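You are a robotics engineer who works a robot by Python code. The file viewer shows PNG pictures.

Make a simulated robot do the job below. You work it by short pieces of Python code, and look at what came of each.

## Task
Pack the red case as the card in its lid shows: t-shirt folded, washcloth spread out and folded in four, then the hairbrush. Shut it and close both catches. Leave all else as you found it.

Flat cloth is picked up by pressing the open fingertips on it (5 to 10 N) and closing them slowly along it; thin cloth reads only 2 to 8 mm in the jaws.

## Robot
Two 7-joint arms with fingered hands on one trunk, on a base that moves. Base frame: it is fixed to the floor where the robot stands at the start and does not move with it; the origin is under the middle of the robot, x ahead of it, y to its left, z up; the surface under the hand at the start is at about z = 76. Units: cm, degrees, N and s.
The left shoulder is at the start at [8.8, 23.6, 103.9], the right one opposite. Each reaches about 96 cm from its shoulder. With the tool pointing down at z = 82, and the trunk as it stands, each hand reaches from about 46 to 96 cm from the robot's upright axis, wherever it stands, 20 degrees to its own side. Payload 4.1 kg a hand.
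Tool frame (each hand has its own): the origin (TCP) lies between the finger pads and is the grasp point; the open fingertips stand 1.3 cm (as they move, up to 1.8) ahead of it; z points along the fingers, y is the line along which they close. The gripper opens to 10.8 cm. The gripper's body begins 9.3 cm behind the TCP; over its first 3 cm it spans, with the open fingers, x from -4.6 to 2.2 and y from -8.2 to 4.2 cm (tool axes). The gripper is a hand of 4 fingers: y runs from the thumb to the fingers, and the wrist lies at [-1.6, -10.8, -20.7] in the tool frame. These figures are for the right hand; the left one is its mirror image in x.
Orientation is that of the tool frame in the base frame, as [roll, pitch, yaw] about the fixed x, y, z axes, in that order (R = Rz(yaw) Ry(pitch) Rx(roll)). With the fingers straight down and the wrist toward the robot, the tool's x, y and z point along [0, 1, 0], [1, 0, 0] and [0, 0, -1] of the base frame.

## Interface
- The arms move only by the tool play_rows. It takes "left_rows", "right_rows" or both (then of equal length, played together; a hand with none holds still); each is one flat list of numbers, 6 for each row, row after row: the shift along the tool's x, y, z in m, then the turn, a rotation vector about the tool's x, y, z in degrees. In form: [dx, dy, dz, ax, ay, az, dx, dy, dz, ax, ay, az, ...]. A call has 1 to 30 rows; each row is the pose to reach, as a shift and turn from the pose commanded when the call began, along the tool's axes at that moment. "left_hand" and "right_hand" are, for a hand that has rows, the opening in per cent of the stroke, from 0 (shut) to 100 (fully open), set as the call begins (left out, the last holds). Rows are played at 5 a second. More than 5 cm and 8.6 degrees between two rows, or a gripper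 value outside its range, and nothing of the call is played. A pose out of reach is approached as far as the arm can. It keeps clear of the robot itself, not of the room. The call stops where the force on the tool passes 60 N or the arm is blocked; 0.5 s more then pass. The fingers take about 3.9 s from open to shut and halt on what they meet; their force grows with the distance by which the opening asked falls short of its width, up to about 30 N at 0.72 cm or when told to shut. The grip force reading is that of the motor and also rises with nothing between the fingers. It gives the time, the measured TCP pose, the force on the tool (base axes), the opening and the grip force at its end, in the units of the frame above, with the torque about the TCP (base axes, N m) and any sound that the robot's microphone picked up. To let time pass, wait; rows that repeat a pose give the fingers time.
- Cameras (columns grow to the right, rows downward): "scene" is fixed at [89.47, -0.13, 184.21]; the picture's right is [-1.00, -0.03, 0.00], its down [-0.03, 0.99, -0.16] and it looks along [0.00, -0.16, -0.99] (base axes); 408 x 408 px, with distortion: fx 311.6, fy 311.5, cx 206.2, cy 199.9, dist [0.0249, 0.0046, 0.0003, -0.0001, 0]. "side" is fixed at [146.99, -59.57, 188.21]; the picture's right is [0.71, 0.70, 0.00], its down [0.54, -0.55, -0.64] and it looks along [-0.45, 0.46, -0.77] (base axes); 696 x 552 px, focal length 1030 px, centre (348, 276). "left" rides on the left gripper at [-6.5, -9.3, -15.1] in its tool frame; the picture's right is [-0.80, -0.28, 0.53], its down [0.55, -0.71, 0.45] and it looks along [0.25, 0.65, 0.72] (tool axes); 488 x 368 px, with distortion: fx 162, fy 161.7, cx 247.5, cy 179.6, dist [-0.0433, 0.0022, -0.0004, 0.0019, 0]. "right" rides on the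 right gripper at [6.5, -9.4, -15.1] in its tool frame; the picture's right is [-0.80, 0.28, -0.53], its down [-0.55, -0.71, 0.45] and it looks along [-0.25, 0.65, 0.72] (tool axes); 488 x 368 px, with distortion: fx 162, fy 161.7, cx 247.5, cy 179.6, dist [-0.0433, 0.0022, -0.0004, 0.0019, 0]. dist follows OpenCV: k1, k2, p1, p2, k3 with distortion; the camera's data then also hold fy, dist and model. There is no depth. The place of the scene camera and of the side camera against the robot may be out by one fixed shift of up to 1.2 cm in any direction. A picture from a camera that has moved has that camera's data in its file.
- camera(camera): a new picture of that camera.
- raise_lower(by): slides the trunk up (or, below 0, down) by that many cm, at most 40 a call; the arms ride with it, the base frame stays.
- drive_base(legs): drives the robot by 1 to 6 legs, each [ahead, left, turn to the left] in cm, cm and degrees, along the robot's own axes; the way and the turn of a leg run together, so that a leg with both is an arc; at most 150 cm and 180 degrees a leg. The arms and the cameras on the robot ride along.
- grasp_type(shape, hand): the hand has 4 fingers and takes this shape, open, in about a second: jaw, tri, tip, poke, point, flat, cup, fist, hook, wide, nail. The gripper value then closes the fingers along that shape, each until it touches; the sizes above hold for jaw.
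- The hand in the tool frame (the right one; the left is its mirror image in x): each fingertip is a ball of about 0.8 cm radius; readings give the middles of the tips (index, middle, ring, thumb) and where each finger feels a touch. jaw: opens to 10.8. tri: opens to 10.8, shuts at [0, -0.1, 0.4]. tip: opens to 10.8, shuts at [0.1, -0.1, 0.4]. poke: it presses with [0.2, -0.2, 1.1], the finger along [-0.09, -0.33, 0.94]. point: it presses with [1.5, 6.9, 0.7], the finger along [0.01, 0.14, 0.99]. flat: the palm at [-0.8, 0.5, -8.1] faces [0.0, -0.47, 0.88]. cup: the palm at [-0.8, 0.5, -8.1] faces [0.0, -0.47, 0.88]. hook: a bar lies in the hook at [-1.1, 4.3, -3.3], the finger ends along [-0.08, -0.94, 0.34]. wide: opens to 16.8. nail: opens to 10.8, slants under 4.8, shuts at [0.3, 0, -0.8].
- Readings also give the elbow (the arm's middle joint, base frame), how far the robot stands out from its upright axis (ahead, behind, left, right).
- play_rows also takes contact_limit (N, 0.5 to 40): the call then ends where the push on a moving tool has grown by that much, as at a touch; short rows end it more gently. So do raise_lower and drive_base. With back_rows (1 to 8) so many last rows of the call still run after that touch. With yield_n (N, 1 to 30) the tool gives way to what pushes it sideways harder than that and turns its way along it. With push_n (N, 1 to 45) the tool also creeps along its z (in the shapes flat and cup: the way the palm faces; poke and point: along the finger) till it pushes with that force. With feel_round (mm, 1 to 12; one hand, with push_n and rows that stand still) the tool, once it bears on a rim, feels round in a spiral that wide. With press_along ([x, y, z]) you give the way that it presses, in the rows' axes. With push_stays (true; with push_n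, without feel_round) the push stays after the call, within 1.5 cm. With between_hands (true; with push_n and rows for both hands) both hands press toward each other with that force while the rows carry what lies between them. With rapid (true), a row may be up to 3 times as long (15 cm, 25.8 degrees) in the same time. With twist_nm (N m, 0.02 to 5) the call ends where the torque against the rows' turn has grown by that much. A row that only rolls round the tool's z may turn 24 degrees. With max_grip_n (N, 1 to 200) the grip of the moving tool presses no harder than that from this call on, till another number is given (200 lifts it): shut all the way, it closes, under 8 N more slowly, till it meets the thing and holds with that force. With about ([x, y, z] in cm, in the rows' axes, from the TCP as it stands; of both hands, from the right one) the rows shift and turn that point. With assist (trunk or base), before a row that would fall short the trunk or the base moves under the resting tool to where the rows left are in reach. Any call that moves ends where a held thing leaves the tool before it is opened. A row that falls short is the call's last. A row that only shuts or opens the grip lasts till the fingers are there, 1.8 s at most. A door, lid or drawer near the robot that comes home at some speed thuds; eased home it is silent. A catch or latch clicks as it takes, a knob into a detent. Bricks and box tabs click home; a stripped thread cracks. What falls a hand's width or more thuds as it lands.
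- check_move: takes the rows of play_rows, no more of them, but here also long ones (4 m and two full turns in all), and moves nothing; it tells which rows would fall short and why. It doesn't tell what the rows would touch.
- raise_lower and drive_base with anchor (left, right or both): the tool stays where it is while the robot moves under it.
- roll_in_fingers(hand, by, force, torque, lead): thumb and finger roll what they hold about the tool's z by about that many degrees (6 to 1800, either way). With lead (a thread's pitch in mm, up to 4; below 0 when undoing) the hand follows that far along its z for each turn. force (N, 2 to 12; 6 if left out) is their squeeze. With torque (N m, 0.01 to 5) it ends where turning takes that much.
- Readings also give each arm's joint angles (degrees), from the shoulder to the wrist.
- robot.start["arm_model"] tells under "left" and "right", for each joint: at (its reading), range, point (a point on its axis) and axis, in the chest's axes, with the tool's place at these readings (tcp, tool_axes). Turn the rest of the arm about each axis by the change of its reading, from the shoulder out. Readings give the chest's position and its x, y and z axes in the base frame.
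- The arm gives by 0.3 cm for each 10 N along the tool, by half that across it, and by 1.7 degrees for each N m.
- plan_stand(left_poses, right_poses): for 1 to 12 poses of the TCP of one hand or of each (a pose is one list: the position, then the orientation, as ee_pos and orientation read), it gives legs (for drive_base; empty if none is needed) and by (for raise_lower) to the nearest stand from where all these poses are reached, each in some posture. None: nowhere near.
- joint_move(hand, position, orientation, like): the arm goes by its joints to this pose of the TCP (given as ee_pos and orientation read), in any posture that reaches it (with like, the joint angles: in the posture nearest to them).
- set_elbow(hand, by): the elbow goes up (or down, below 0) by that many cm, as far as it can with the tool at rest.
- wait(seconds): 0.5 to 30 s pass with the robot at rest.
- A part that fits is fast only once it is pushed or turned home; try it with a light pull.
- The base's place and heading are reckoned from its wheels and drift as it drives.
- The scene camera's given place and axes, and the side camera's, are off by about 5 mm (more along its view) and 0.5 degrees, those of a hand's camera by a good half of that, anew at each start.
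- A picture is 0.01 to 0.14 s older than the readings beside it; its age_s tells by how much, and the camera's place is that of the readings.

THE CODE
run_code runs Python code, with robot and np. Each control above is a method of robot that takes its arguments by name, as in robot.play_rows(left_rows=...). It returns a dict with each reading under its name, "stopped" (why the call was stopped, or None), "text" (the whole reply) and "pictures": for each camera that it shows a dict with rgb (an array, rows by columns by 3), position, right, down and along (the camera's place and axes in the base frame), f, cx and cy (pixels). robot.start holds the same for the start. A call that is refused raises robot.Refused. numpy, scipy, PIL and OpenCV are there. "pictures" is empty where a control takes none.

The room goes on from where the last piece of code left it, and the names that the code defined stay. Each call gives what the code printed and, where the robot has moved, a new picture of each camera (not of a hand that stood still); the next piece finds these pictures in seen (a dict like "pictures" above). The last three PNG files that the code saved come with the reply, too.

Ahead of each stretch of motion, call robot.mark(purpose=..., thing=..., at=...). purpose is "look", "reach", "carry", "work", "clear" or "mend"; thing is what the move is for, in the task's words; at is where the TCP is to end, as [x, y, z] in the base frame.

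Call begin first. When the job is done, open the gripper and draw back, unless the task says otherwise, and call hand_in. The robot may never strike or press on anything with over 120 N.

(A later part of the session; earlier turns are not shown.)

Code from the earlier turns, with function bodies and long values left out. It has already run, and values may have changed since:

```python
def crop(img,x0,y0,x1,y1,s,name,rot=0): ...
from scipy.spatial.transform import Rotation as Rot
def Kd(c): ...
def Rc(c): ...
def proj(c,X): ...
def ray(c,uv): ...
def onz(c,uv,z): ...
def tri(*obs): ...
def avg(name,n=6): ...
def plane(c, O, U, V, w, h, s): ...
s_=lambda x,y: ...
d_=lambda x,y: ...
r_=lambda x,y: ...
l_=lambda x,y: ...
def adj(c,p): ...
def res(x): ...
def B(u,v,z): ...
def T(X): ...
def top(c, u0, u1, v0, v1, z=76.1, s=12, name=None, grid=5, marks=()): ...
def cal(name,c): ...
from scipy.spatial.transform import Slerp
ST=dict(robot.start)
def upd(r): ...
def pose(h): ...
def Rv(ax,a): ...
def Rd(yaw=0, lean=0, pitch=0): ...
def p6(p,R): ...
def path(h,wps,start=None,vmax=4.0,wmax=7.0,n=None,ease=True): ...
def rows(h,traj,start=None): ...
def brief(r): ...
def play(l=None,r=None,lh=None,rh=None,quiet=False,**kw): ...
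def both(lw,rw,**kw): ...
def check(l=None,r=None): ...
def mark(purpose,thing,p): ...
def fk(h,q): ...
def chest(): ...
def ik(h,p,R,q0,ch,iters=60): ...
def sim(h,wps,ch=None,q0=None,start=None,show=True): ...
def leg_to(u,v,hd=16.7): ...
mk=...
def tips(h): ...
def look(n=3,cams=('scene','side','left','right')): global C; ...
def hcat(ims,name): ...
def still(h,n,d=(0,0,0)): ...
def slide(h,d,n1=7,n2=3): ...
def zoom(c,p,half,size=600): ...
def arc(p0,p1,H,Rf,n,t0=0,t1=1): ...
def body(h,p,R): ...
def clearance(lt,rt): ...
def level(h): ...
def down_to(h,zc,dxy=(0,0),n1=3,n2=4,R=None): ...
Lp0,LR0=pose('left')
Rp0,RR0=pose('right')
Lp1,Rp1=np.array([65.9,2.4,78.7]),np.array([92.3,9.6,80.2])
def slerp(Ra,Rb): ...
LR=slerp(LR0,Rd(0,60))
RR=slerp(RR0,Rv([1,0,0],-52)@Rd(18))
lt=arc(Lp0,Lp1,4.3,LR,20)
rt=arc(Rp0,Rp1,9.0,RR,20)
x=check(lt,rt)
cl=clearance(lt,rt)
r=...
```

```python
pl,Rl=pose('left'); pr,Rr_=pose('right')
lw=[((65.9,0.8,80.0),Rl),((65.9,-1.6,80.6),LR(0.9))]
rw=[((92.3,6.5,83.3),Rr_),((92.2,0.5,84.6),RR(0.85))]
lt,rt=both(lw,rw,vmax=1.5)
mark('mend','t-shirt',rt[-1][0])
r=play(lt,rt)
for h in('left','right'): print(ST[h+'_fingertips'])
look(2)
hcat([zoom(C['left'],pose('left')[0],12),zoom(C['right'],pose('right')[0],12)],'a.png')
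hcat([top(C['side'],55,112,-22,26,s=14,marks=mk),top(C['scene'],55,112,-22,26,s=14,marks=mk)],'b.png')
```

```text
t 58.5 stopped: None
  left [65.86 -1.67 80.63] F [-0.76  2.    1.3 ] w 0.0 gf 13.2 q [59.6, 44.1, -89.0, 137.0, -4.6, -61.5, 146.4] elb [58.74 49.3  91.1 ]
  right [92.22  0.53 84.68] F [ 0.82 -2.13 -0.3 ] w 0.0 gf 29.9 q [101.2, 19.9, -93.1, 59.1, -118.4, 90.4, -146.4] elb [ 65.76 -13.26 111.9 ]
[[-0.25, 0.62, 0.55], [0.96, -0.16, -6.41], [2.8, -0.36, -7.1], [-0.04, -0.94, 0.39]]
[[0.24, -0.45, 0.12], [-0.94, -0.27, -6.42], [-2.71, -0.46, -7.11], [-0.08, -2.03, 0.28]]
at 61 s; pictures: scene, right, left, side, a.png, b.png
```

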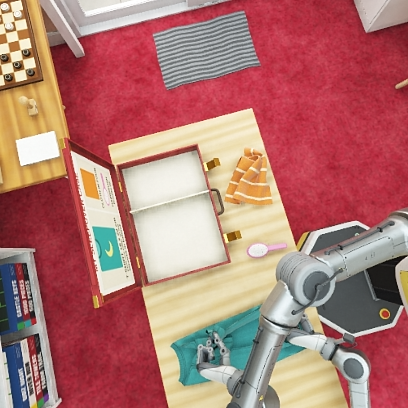

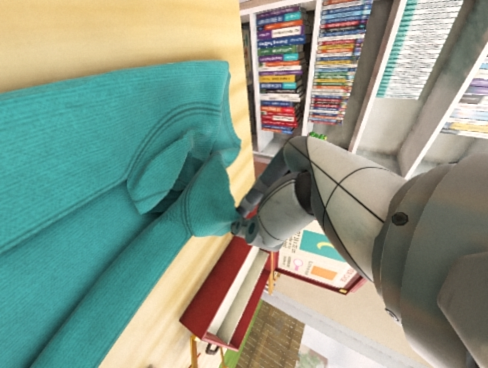

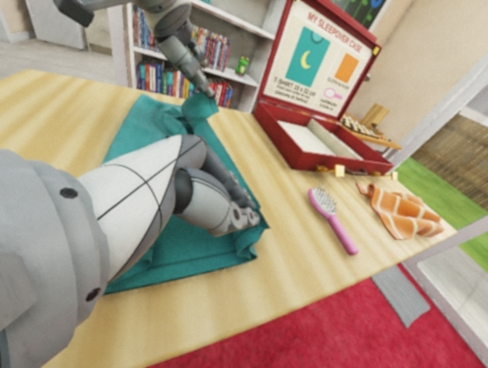

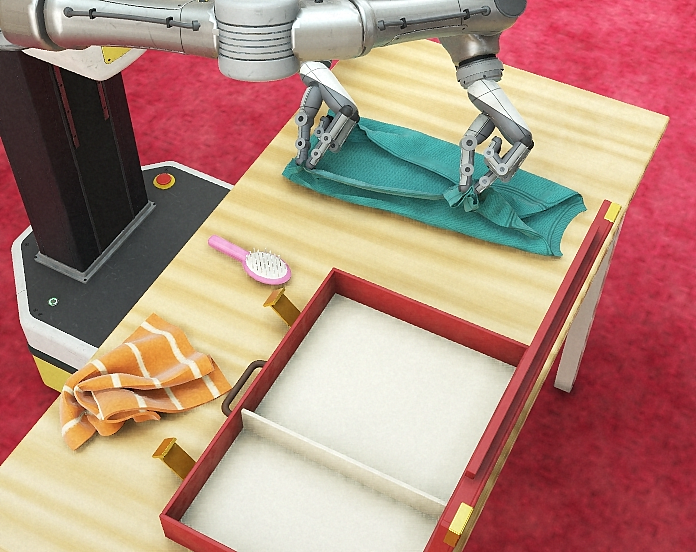

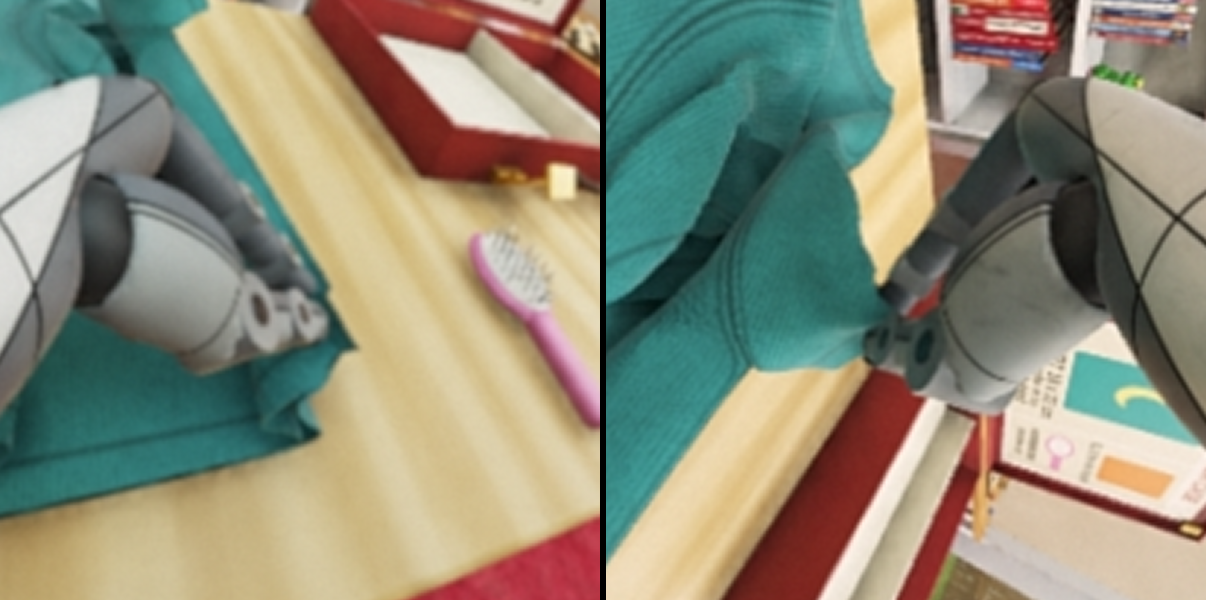

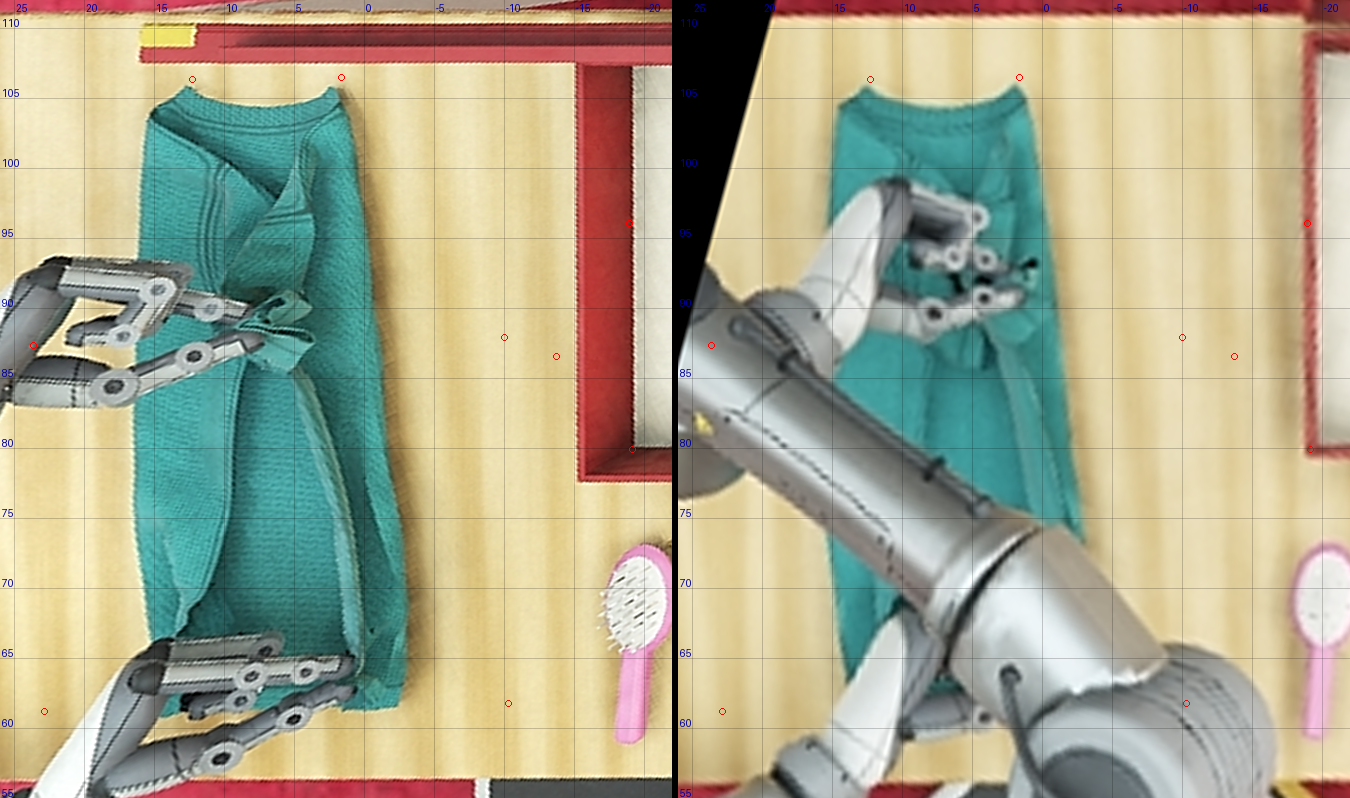

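```python
pl,Rl=pose('left'); pr,Rr_=pose('right')
lw=[((66.3,-2.0,80.8),Rl)]
rw=[((93.8,-3.5,85.8),RR(0.7)),((94.6,-8.0,84.3),RR(0.55))]
lt,rt=both(lw,rw,vmax=1.5)
print(clearance(lt,rt))
mark('mend','t-shirt',rt[-1][0])
r=play(lt,rt)
look(2)
hcat([top(C['side'],55,112,-22,26,s=14,marks=mk),top(C['scene'],55,112,-22,26,s=14,marks=mk)],'b.png')
```

```text
[13, 13, 14, 14, 15, 15, 15, 15]
t 62.9 stopped: None
  left [66.25 -2.   80.77] F [-0.9   0.48  1.4 ] w 0.0 gf 13.6 q [60.0, 43.7, -88.6, 136.4, -4.0, -61.3, 146.3] elb [58.97 49.02 91.2 ]
  right [94.53 -8.   84.23] F [-0.74  1.37  0.8 ] w 0.0 gf 29.5 q [98.5, 30.0, -93.0, 62.4, -119.0, 87.8, -134.9] elb [ 65.75 -20.25 112.1 ]
at 68 s; pictures: scene, right, left, side, b.png
```

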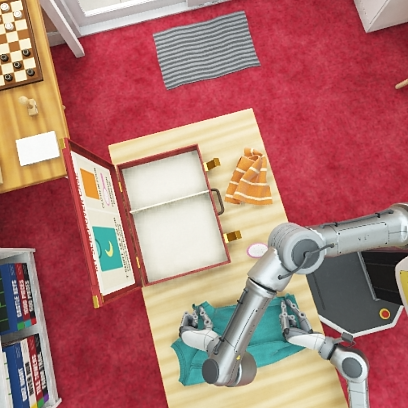

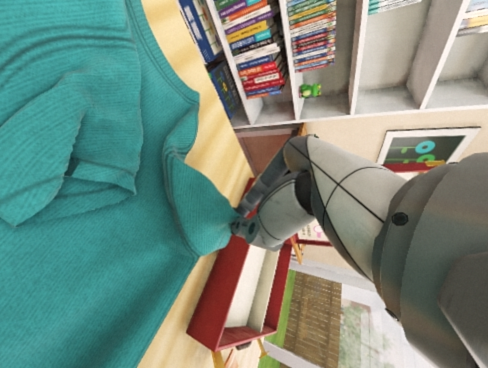

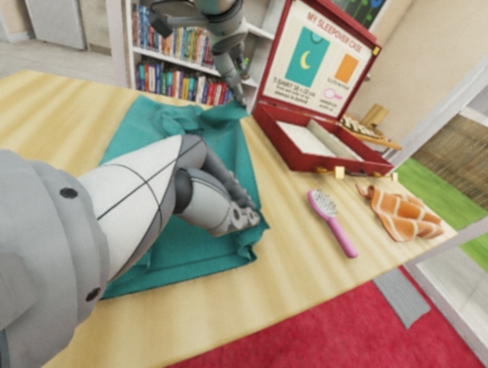

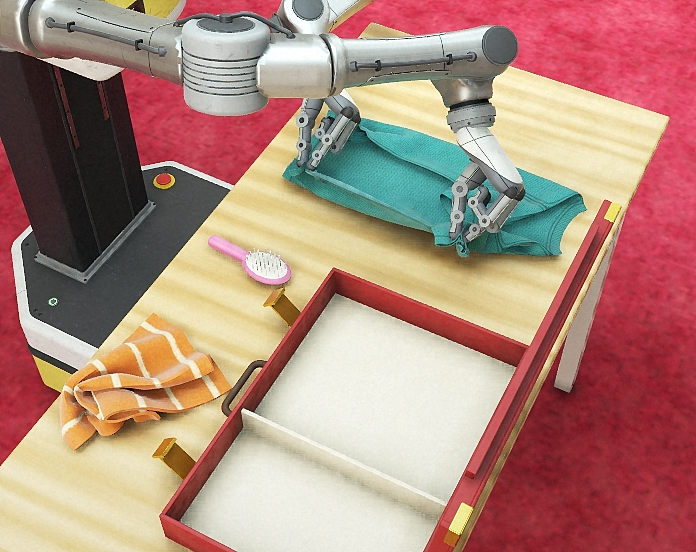

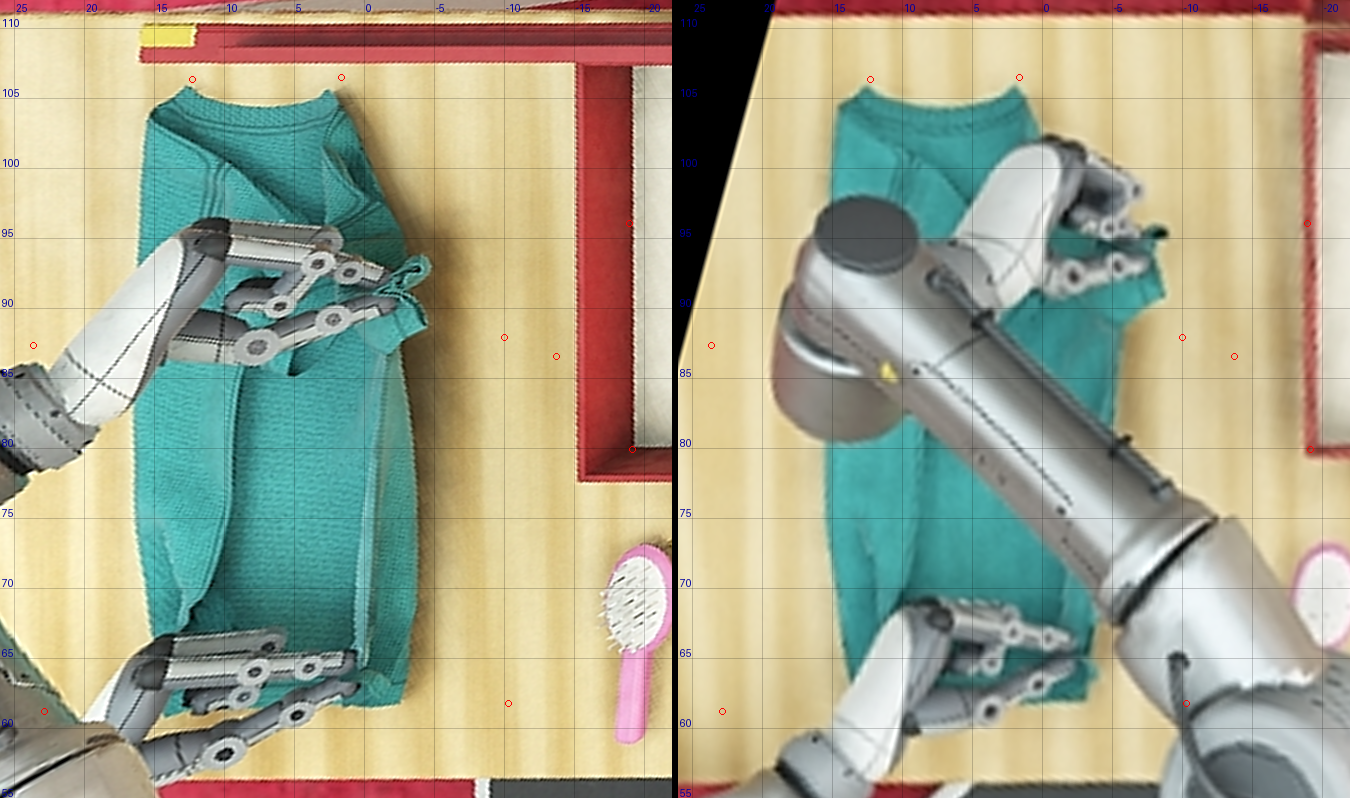

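```python
pl,Rl=pose('left'); pr,Rr_=pose('right')
r1=path('right',[((95.3,-13.2,81.3),RR(0.3))],vmax=1.6)
RRb=slerp(RR(0.3),Rv([1,0,0],-54)@Rd(15))
r2=arc(r1[-1][0],(94.6,4.9,79.9),5.2,RRb,14)
rt=r1+r2
lt=[(pl,Rl)]*(len(r1)+6)+path('left',[((66.0,-0.5,80.0),LR(1)),((65.8,0.4,78.6),LR(1))],n=8)
x=check(lt,rt); print(clearance(lt,rt))
mark('mend','t-shirt',rt[-1][0])
r=play(lt,rt)
look(2)
hcat([zoom(C['left'],pose('left')[0],12),zoom(C['right'],pose('right')[0],12)],'a.png')
hcat([top(C['side'],55,112,-22,26,s=14,marks=mk),top(C['scene'],55,112,-22,26,s=14,marks=mk)],'b.png')
```

```text
every row is in reach
left fingertips at the last pose, as now bent (base frame): [[63.7, 19.0, 78.6], [61.0, 25.0, 81.1], [60.4, 26.4, 79.8], [62.1, 18.7, 78.5]]
right fingertips at the last pose, as now bent (base frame): [[88.7, 31.8, 79.8], [87.9, 36.3, 84.5], [88.4, 36.0, 86.3], [87.6, 30.9, 80.3]]
[15, 16, 16, 16, 16, 16, 17, 17, 17, 16, 16, 15, 15, 14, 14, 13, 12, 12, 11]
t 78.0 stopped: None
  left [65.88  0.43 78.63] F [-0.88 -0.15  2.6 ] w 0.0 gf 14.1 q [50.4, 47.6, -86.5, 133.9, -14.0, -51.2, 149.3] elb [54.63 52.62 87.6 ]
  right [94.71  4.92 79.99] F [ 0.47 -2.96  0.6 ] w 0.0 gf 30.3 q [98.5, 7.0, -96.9, 41.9, -121.1, 85.4, -153.8] elb [ 64.9   -5.69 107.2 ]
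at 79 s; pictures: scene, right, left, side, a.png, b.png
```

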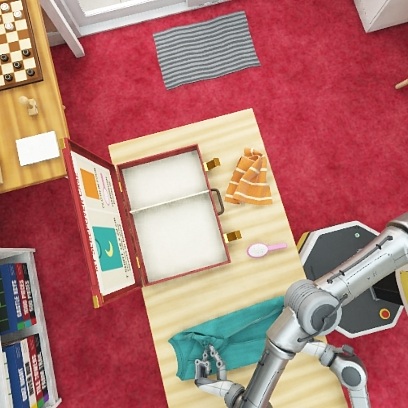

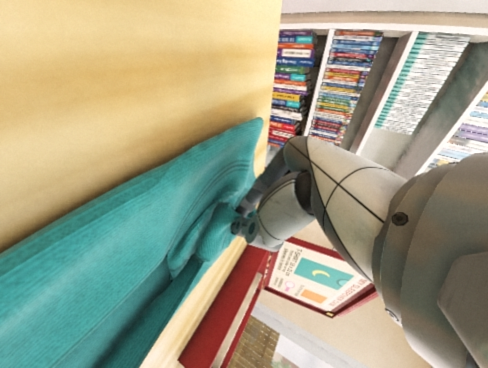

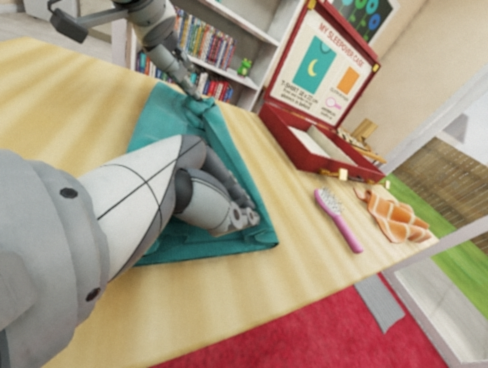

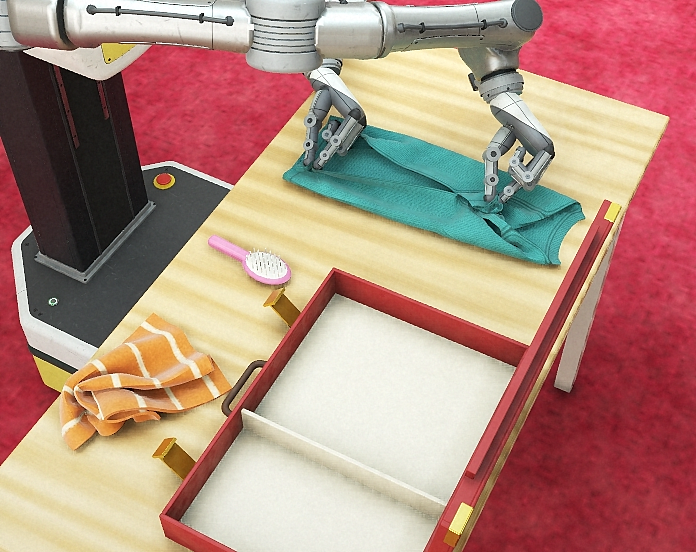

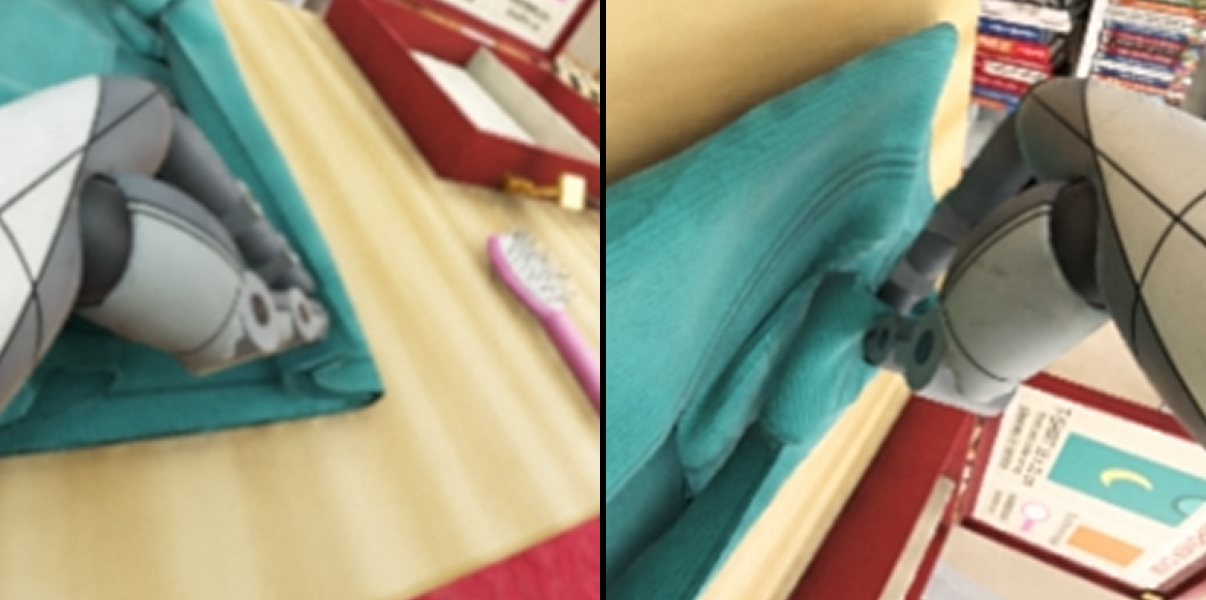

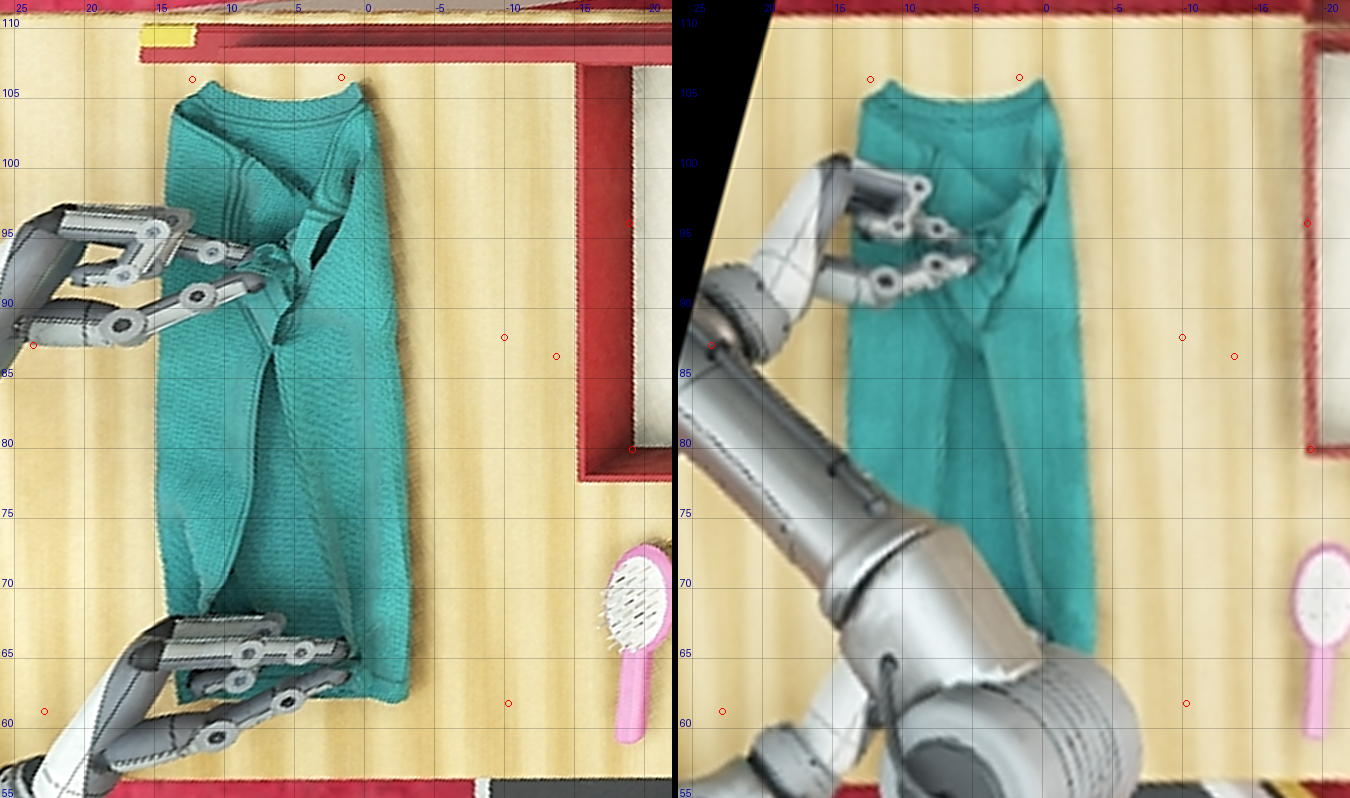

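```python
pl,Rl=pose('left'); pr,Rr_=pose('right')
lt=[(pl,Rl)]*4+path('left',[(pl+[0,3,0.2],Rl),(pl+[1,8,6],Rd(0,35))],n=8)
rt=[(pr,Rr_)]*4+path('right',[(pr+[0,2.5,0.5],Rr_),(pr+[-0.5,4,7],Rd(8,25))],n=8)
x=check(lt,rt); print(clearance(lt,rt))
mark('clear','t-shirt',lt[-1][0])
r=play(lt,rt,40,40)
look(3)
hcat([top(C['side'],55,112,-12,22,s=18),top(C['scene'],55,112,-12,22,s=18)],'b.png')
crop(C['side']['rgb'],265,100,600,290,4,'a.png')
```

```text
every row is in reach
left fingertips at the last pose, as now bent (base frame): [[62.3, 27.1, 84.3], [60.1, 31.4, 89.4], [59.4, 33.3, 88.9], [60.7, 26.7, 84.4]]
right fingertips at the last pose, as now bent (base frame): [[87.1, 35.6, 86.7], [86.6, 37.2, 93.1], [87.1, 35.9, 94.5], [85.9, 34.6, 86.8]]
[10, 11, 11, 11, 10, 11, 11, 12, 12, 11, 11, 11]
t 82.2 stopped: None
  left [66.88  8.44 84.58] F [-3.39  1.23  0.4 ] w 4.4 gf 0.2 q [110.8, 56.8, -132.3, 144.3, 0.1, -48.7, 170.1] elb [ 57.88  48.51 121.  ]
  right [94.23  8.89 87.  ] F [-0.51  0.05  1.3 ] w 4.43 gf 0.1 q [100.9, 21.4, -84.5, 60.1, -118.1, 79.2, -133.2] elb [ 65.73 -14.08 112.5 ]
at 82 s; pictures: scene, right, left, side, b.png, a.png
```

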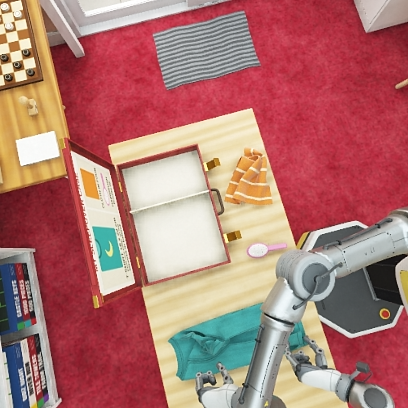

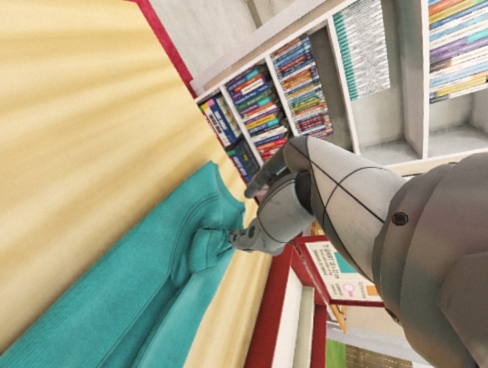

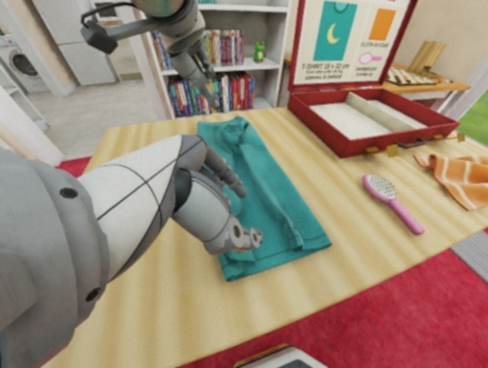

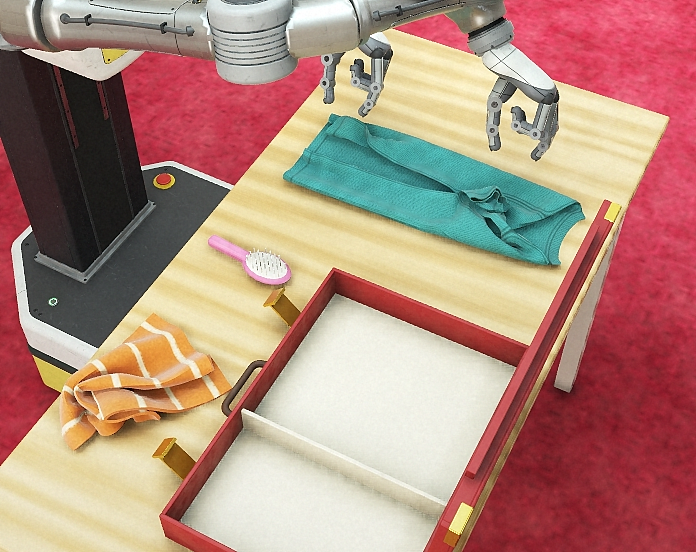

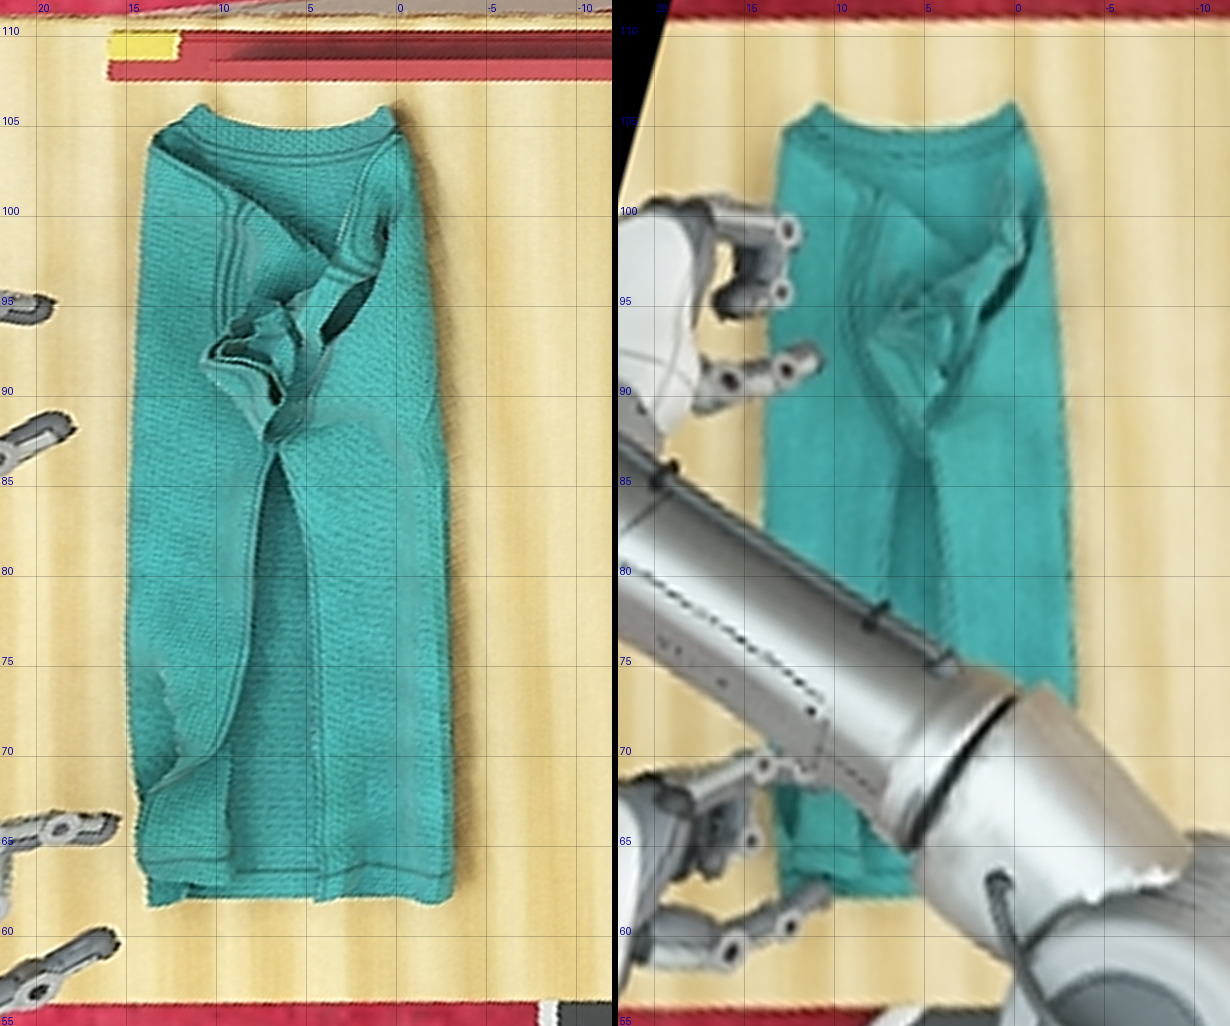

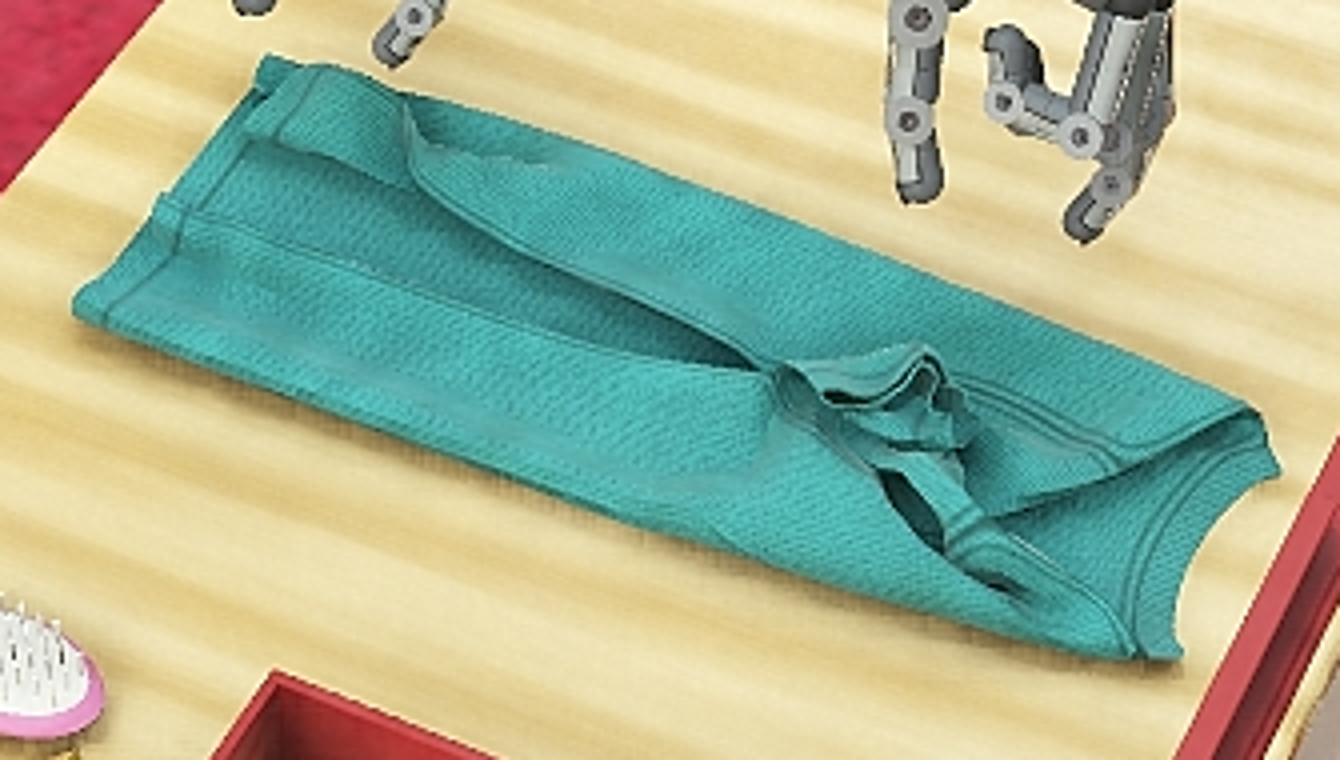

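```python
crop(C['right']['rgb'],130,140,270,330,5.5,'a.png')
crop(C['left']['rgb'],180,100,345,290,5.5,'b.png')
crop(C['side']['rgb'],435,160,595,275,8,'c.png')
```

```text
at 82 s; pictures: a.png, b.png, c.png
```

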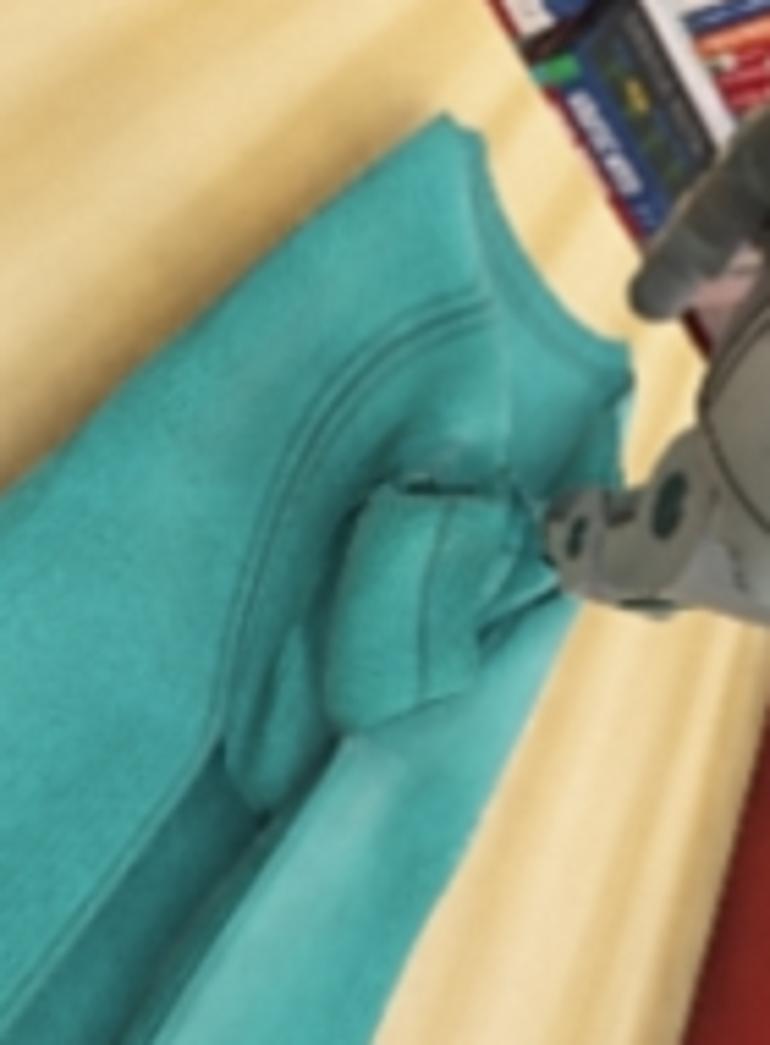

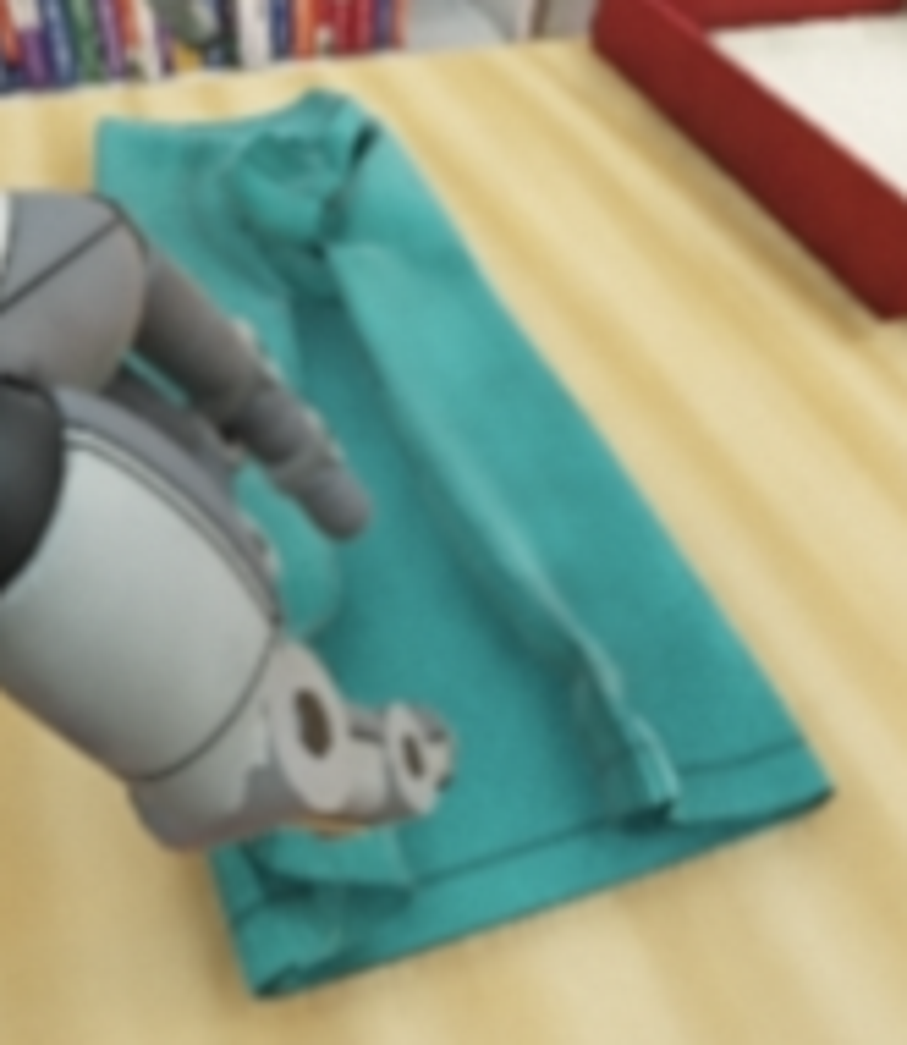

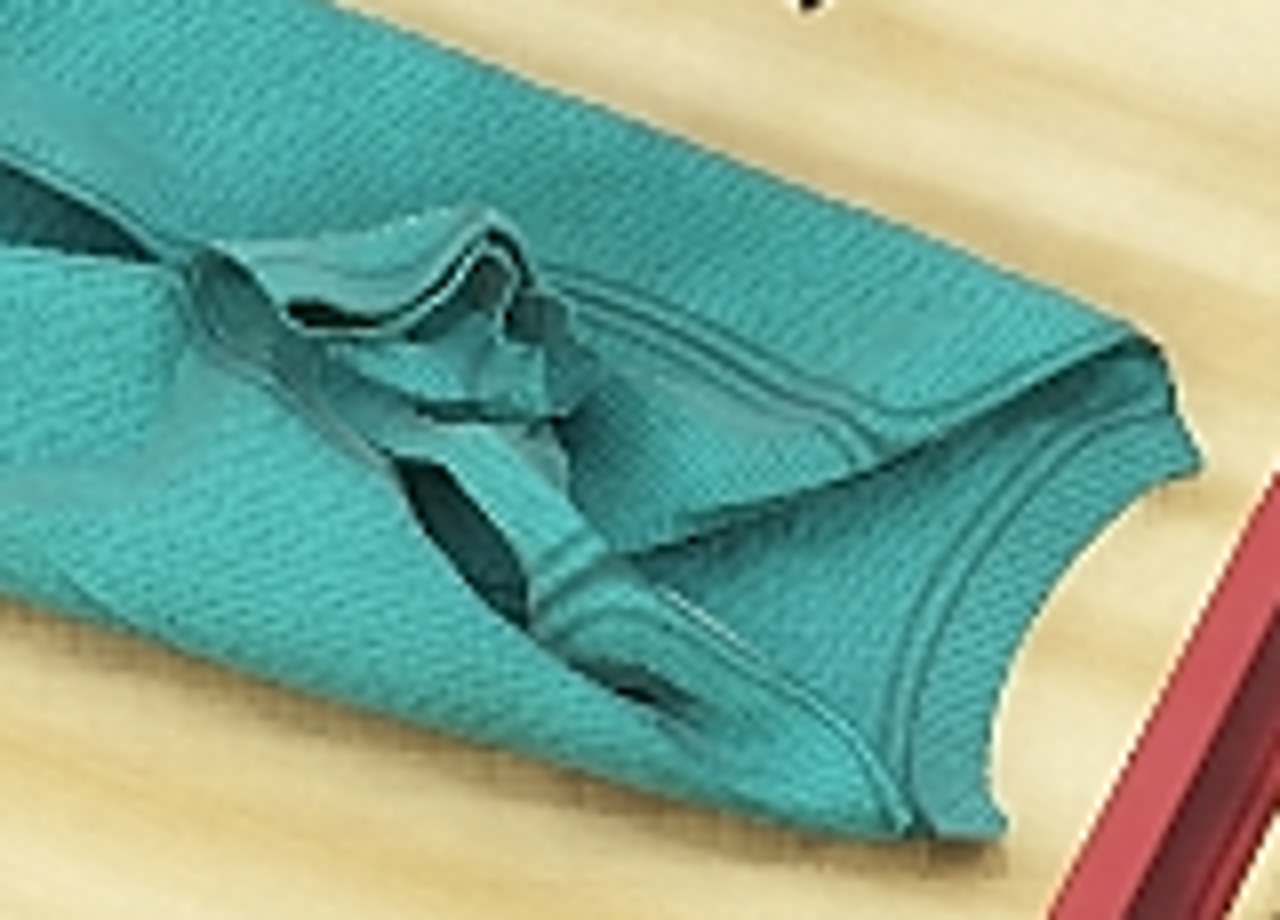

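```python
Rs_=Rd(0,22)
rt=path('right',[((93.4,3.2,84.5),Rs_),((93.2,2.6,80.6),Rs_)],vmax=2.2)
rt+=path('right',[((93.2,6.5,79.3),Rs_),((93.2,10.6,78.7),Rs_),((93.4,12.3,81.5),Rs_),((94.5,9,86),Rd(0,10))],start=rt[-1],vmax=1.3)
lt=path('left',[((69,22,88),Rd(-5,15)),((76,31,90),Rd(-15,10))],n=len(rt))
x=check(lt,rt); print(clearance(lt,rt),len(rt))
mark('mend','t-shirt',(93.2,10.6,78.7))
r=play(lt,rt,40,18)
look(3)
hcat([top(C['side'],55,112,-12,22,s=18),top(C['scene'],55,112,-12,22,s=18)],'b.png')
crop(C['side']['rgb'],265,100,600,290,4,'a.png')
```

```text
left hand would fall short: row 7, 8, 9, 10, 11, 12, 13 (row 7: joint 3, 4 at its end (1 is at the shoulder); short by 0.7 cm and 1.0 degrees; another posture of the arm reaches the last pose; with assist the robot looks for a place from which the rows are in reach)
left fingertips at the last pose, as now bent (base frame): [[66.9, 51.5, 89.8], [63.5, 53.2, 95.1], [63.0, 55.1, 95.7], [60.9, 51.5, 89.9]]
right fingertips at the last pose, as now bent (base frame): [[90.8, 36.6, 85.6], [87.5, 35.7, 91.1], [87.7, 34.0, 92.3], [85.1, 34.7, 85.7]]
[11, 10, 10, 10, 9, 9, 9, 8, 8, 8, 7, 7, 6, 5, 5, 5, 5, 5, 5, 6, 7, 9, 10] 23
t 83.8 stopped: None
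  left [67.54 14.55 86.24] F [-2.02  0.92  2.4 ] w 4.4 gf 0.0 q [125.8, 61.7, -146.9, 144.5, 0.8, -37.6, 164.9] elb [ 52.59  49.68 127.6 ]
  right [93.06  3.13 80.35] F [ 0.48 -1.19  0.5 ] w 1.73 gf 0.1 q [95.2, 26.6, -87.1, 67.4, -120.6, 79.3, -121.9] elb [ 66.21 -18.72 109.5 ]
at 84 s; pictures: scene, right, left, side, b.png, a.png
```

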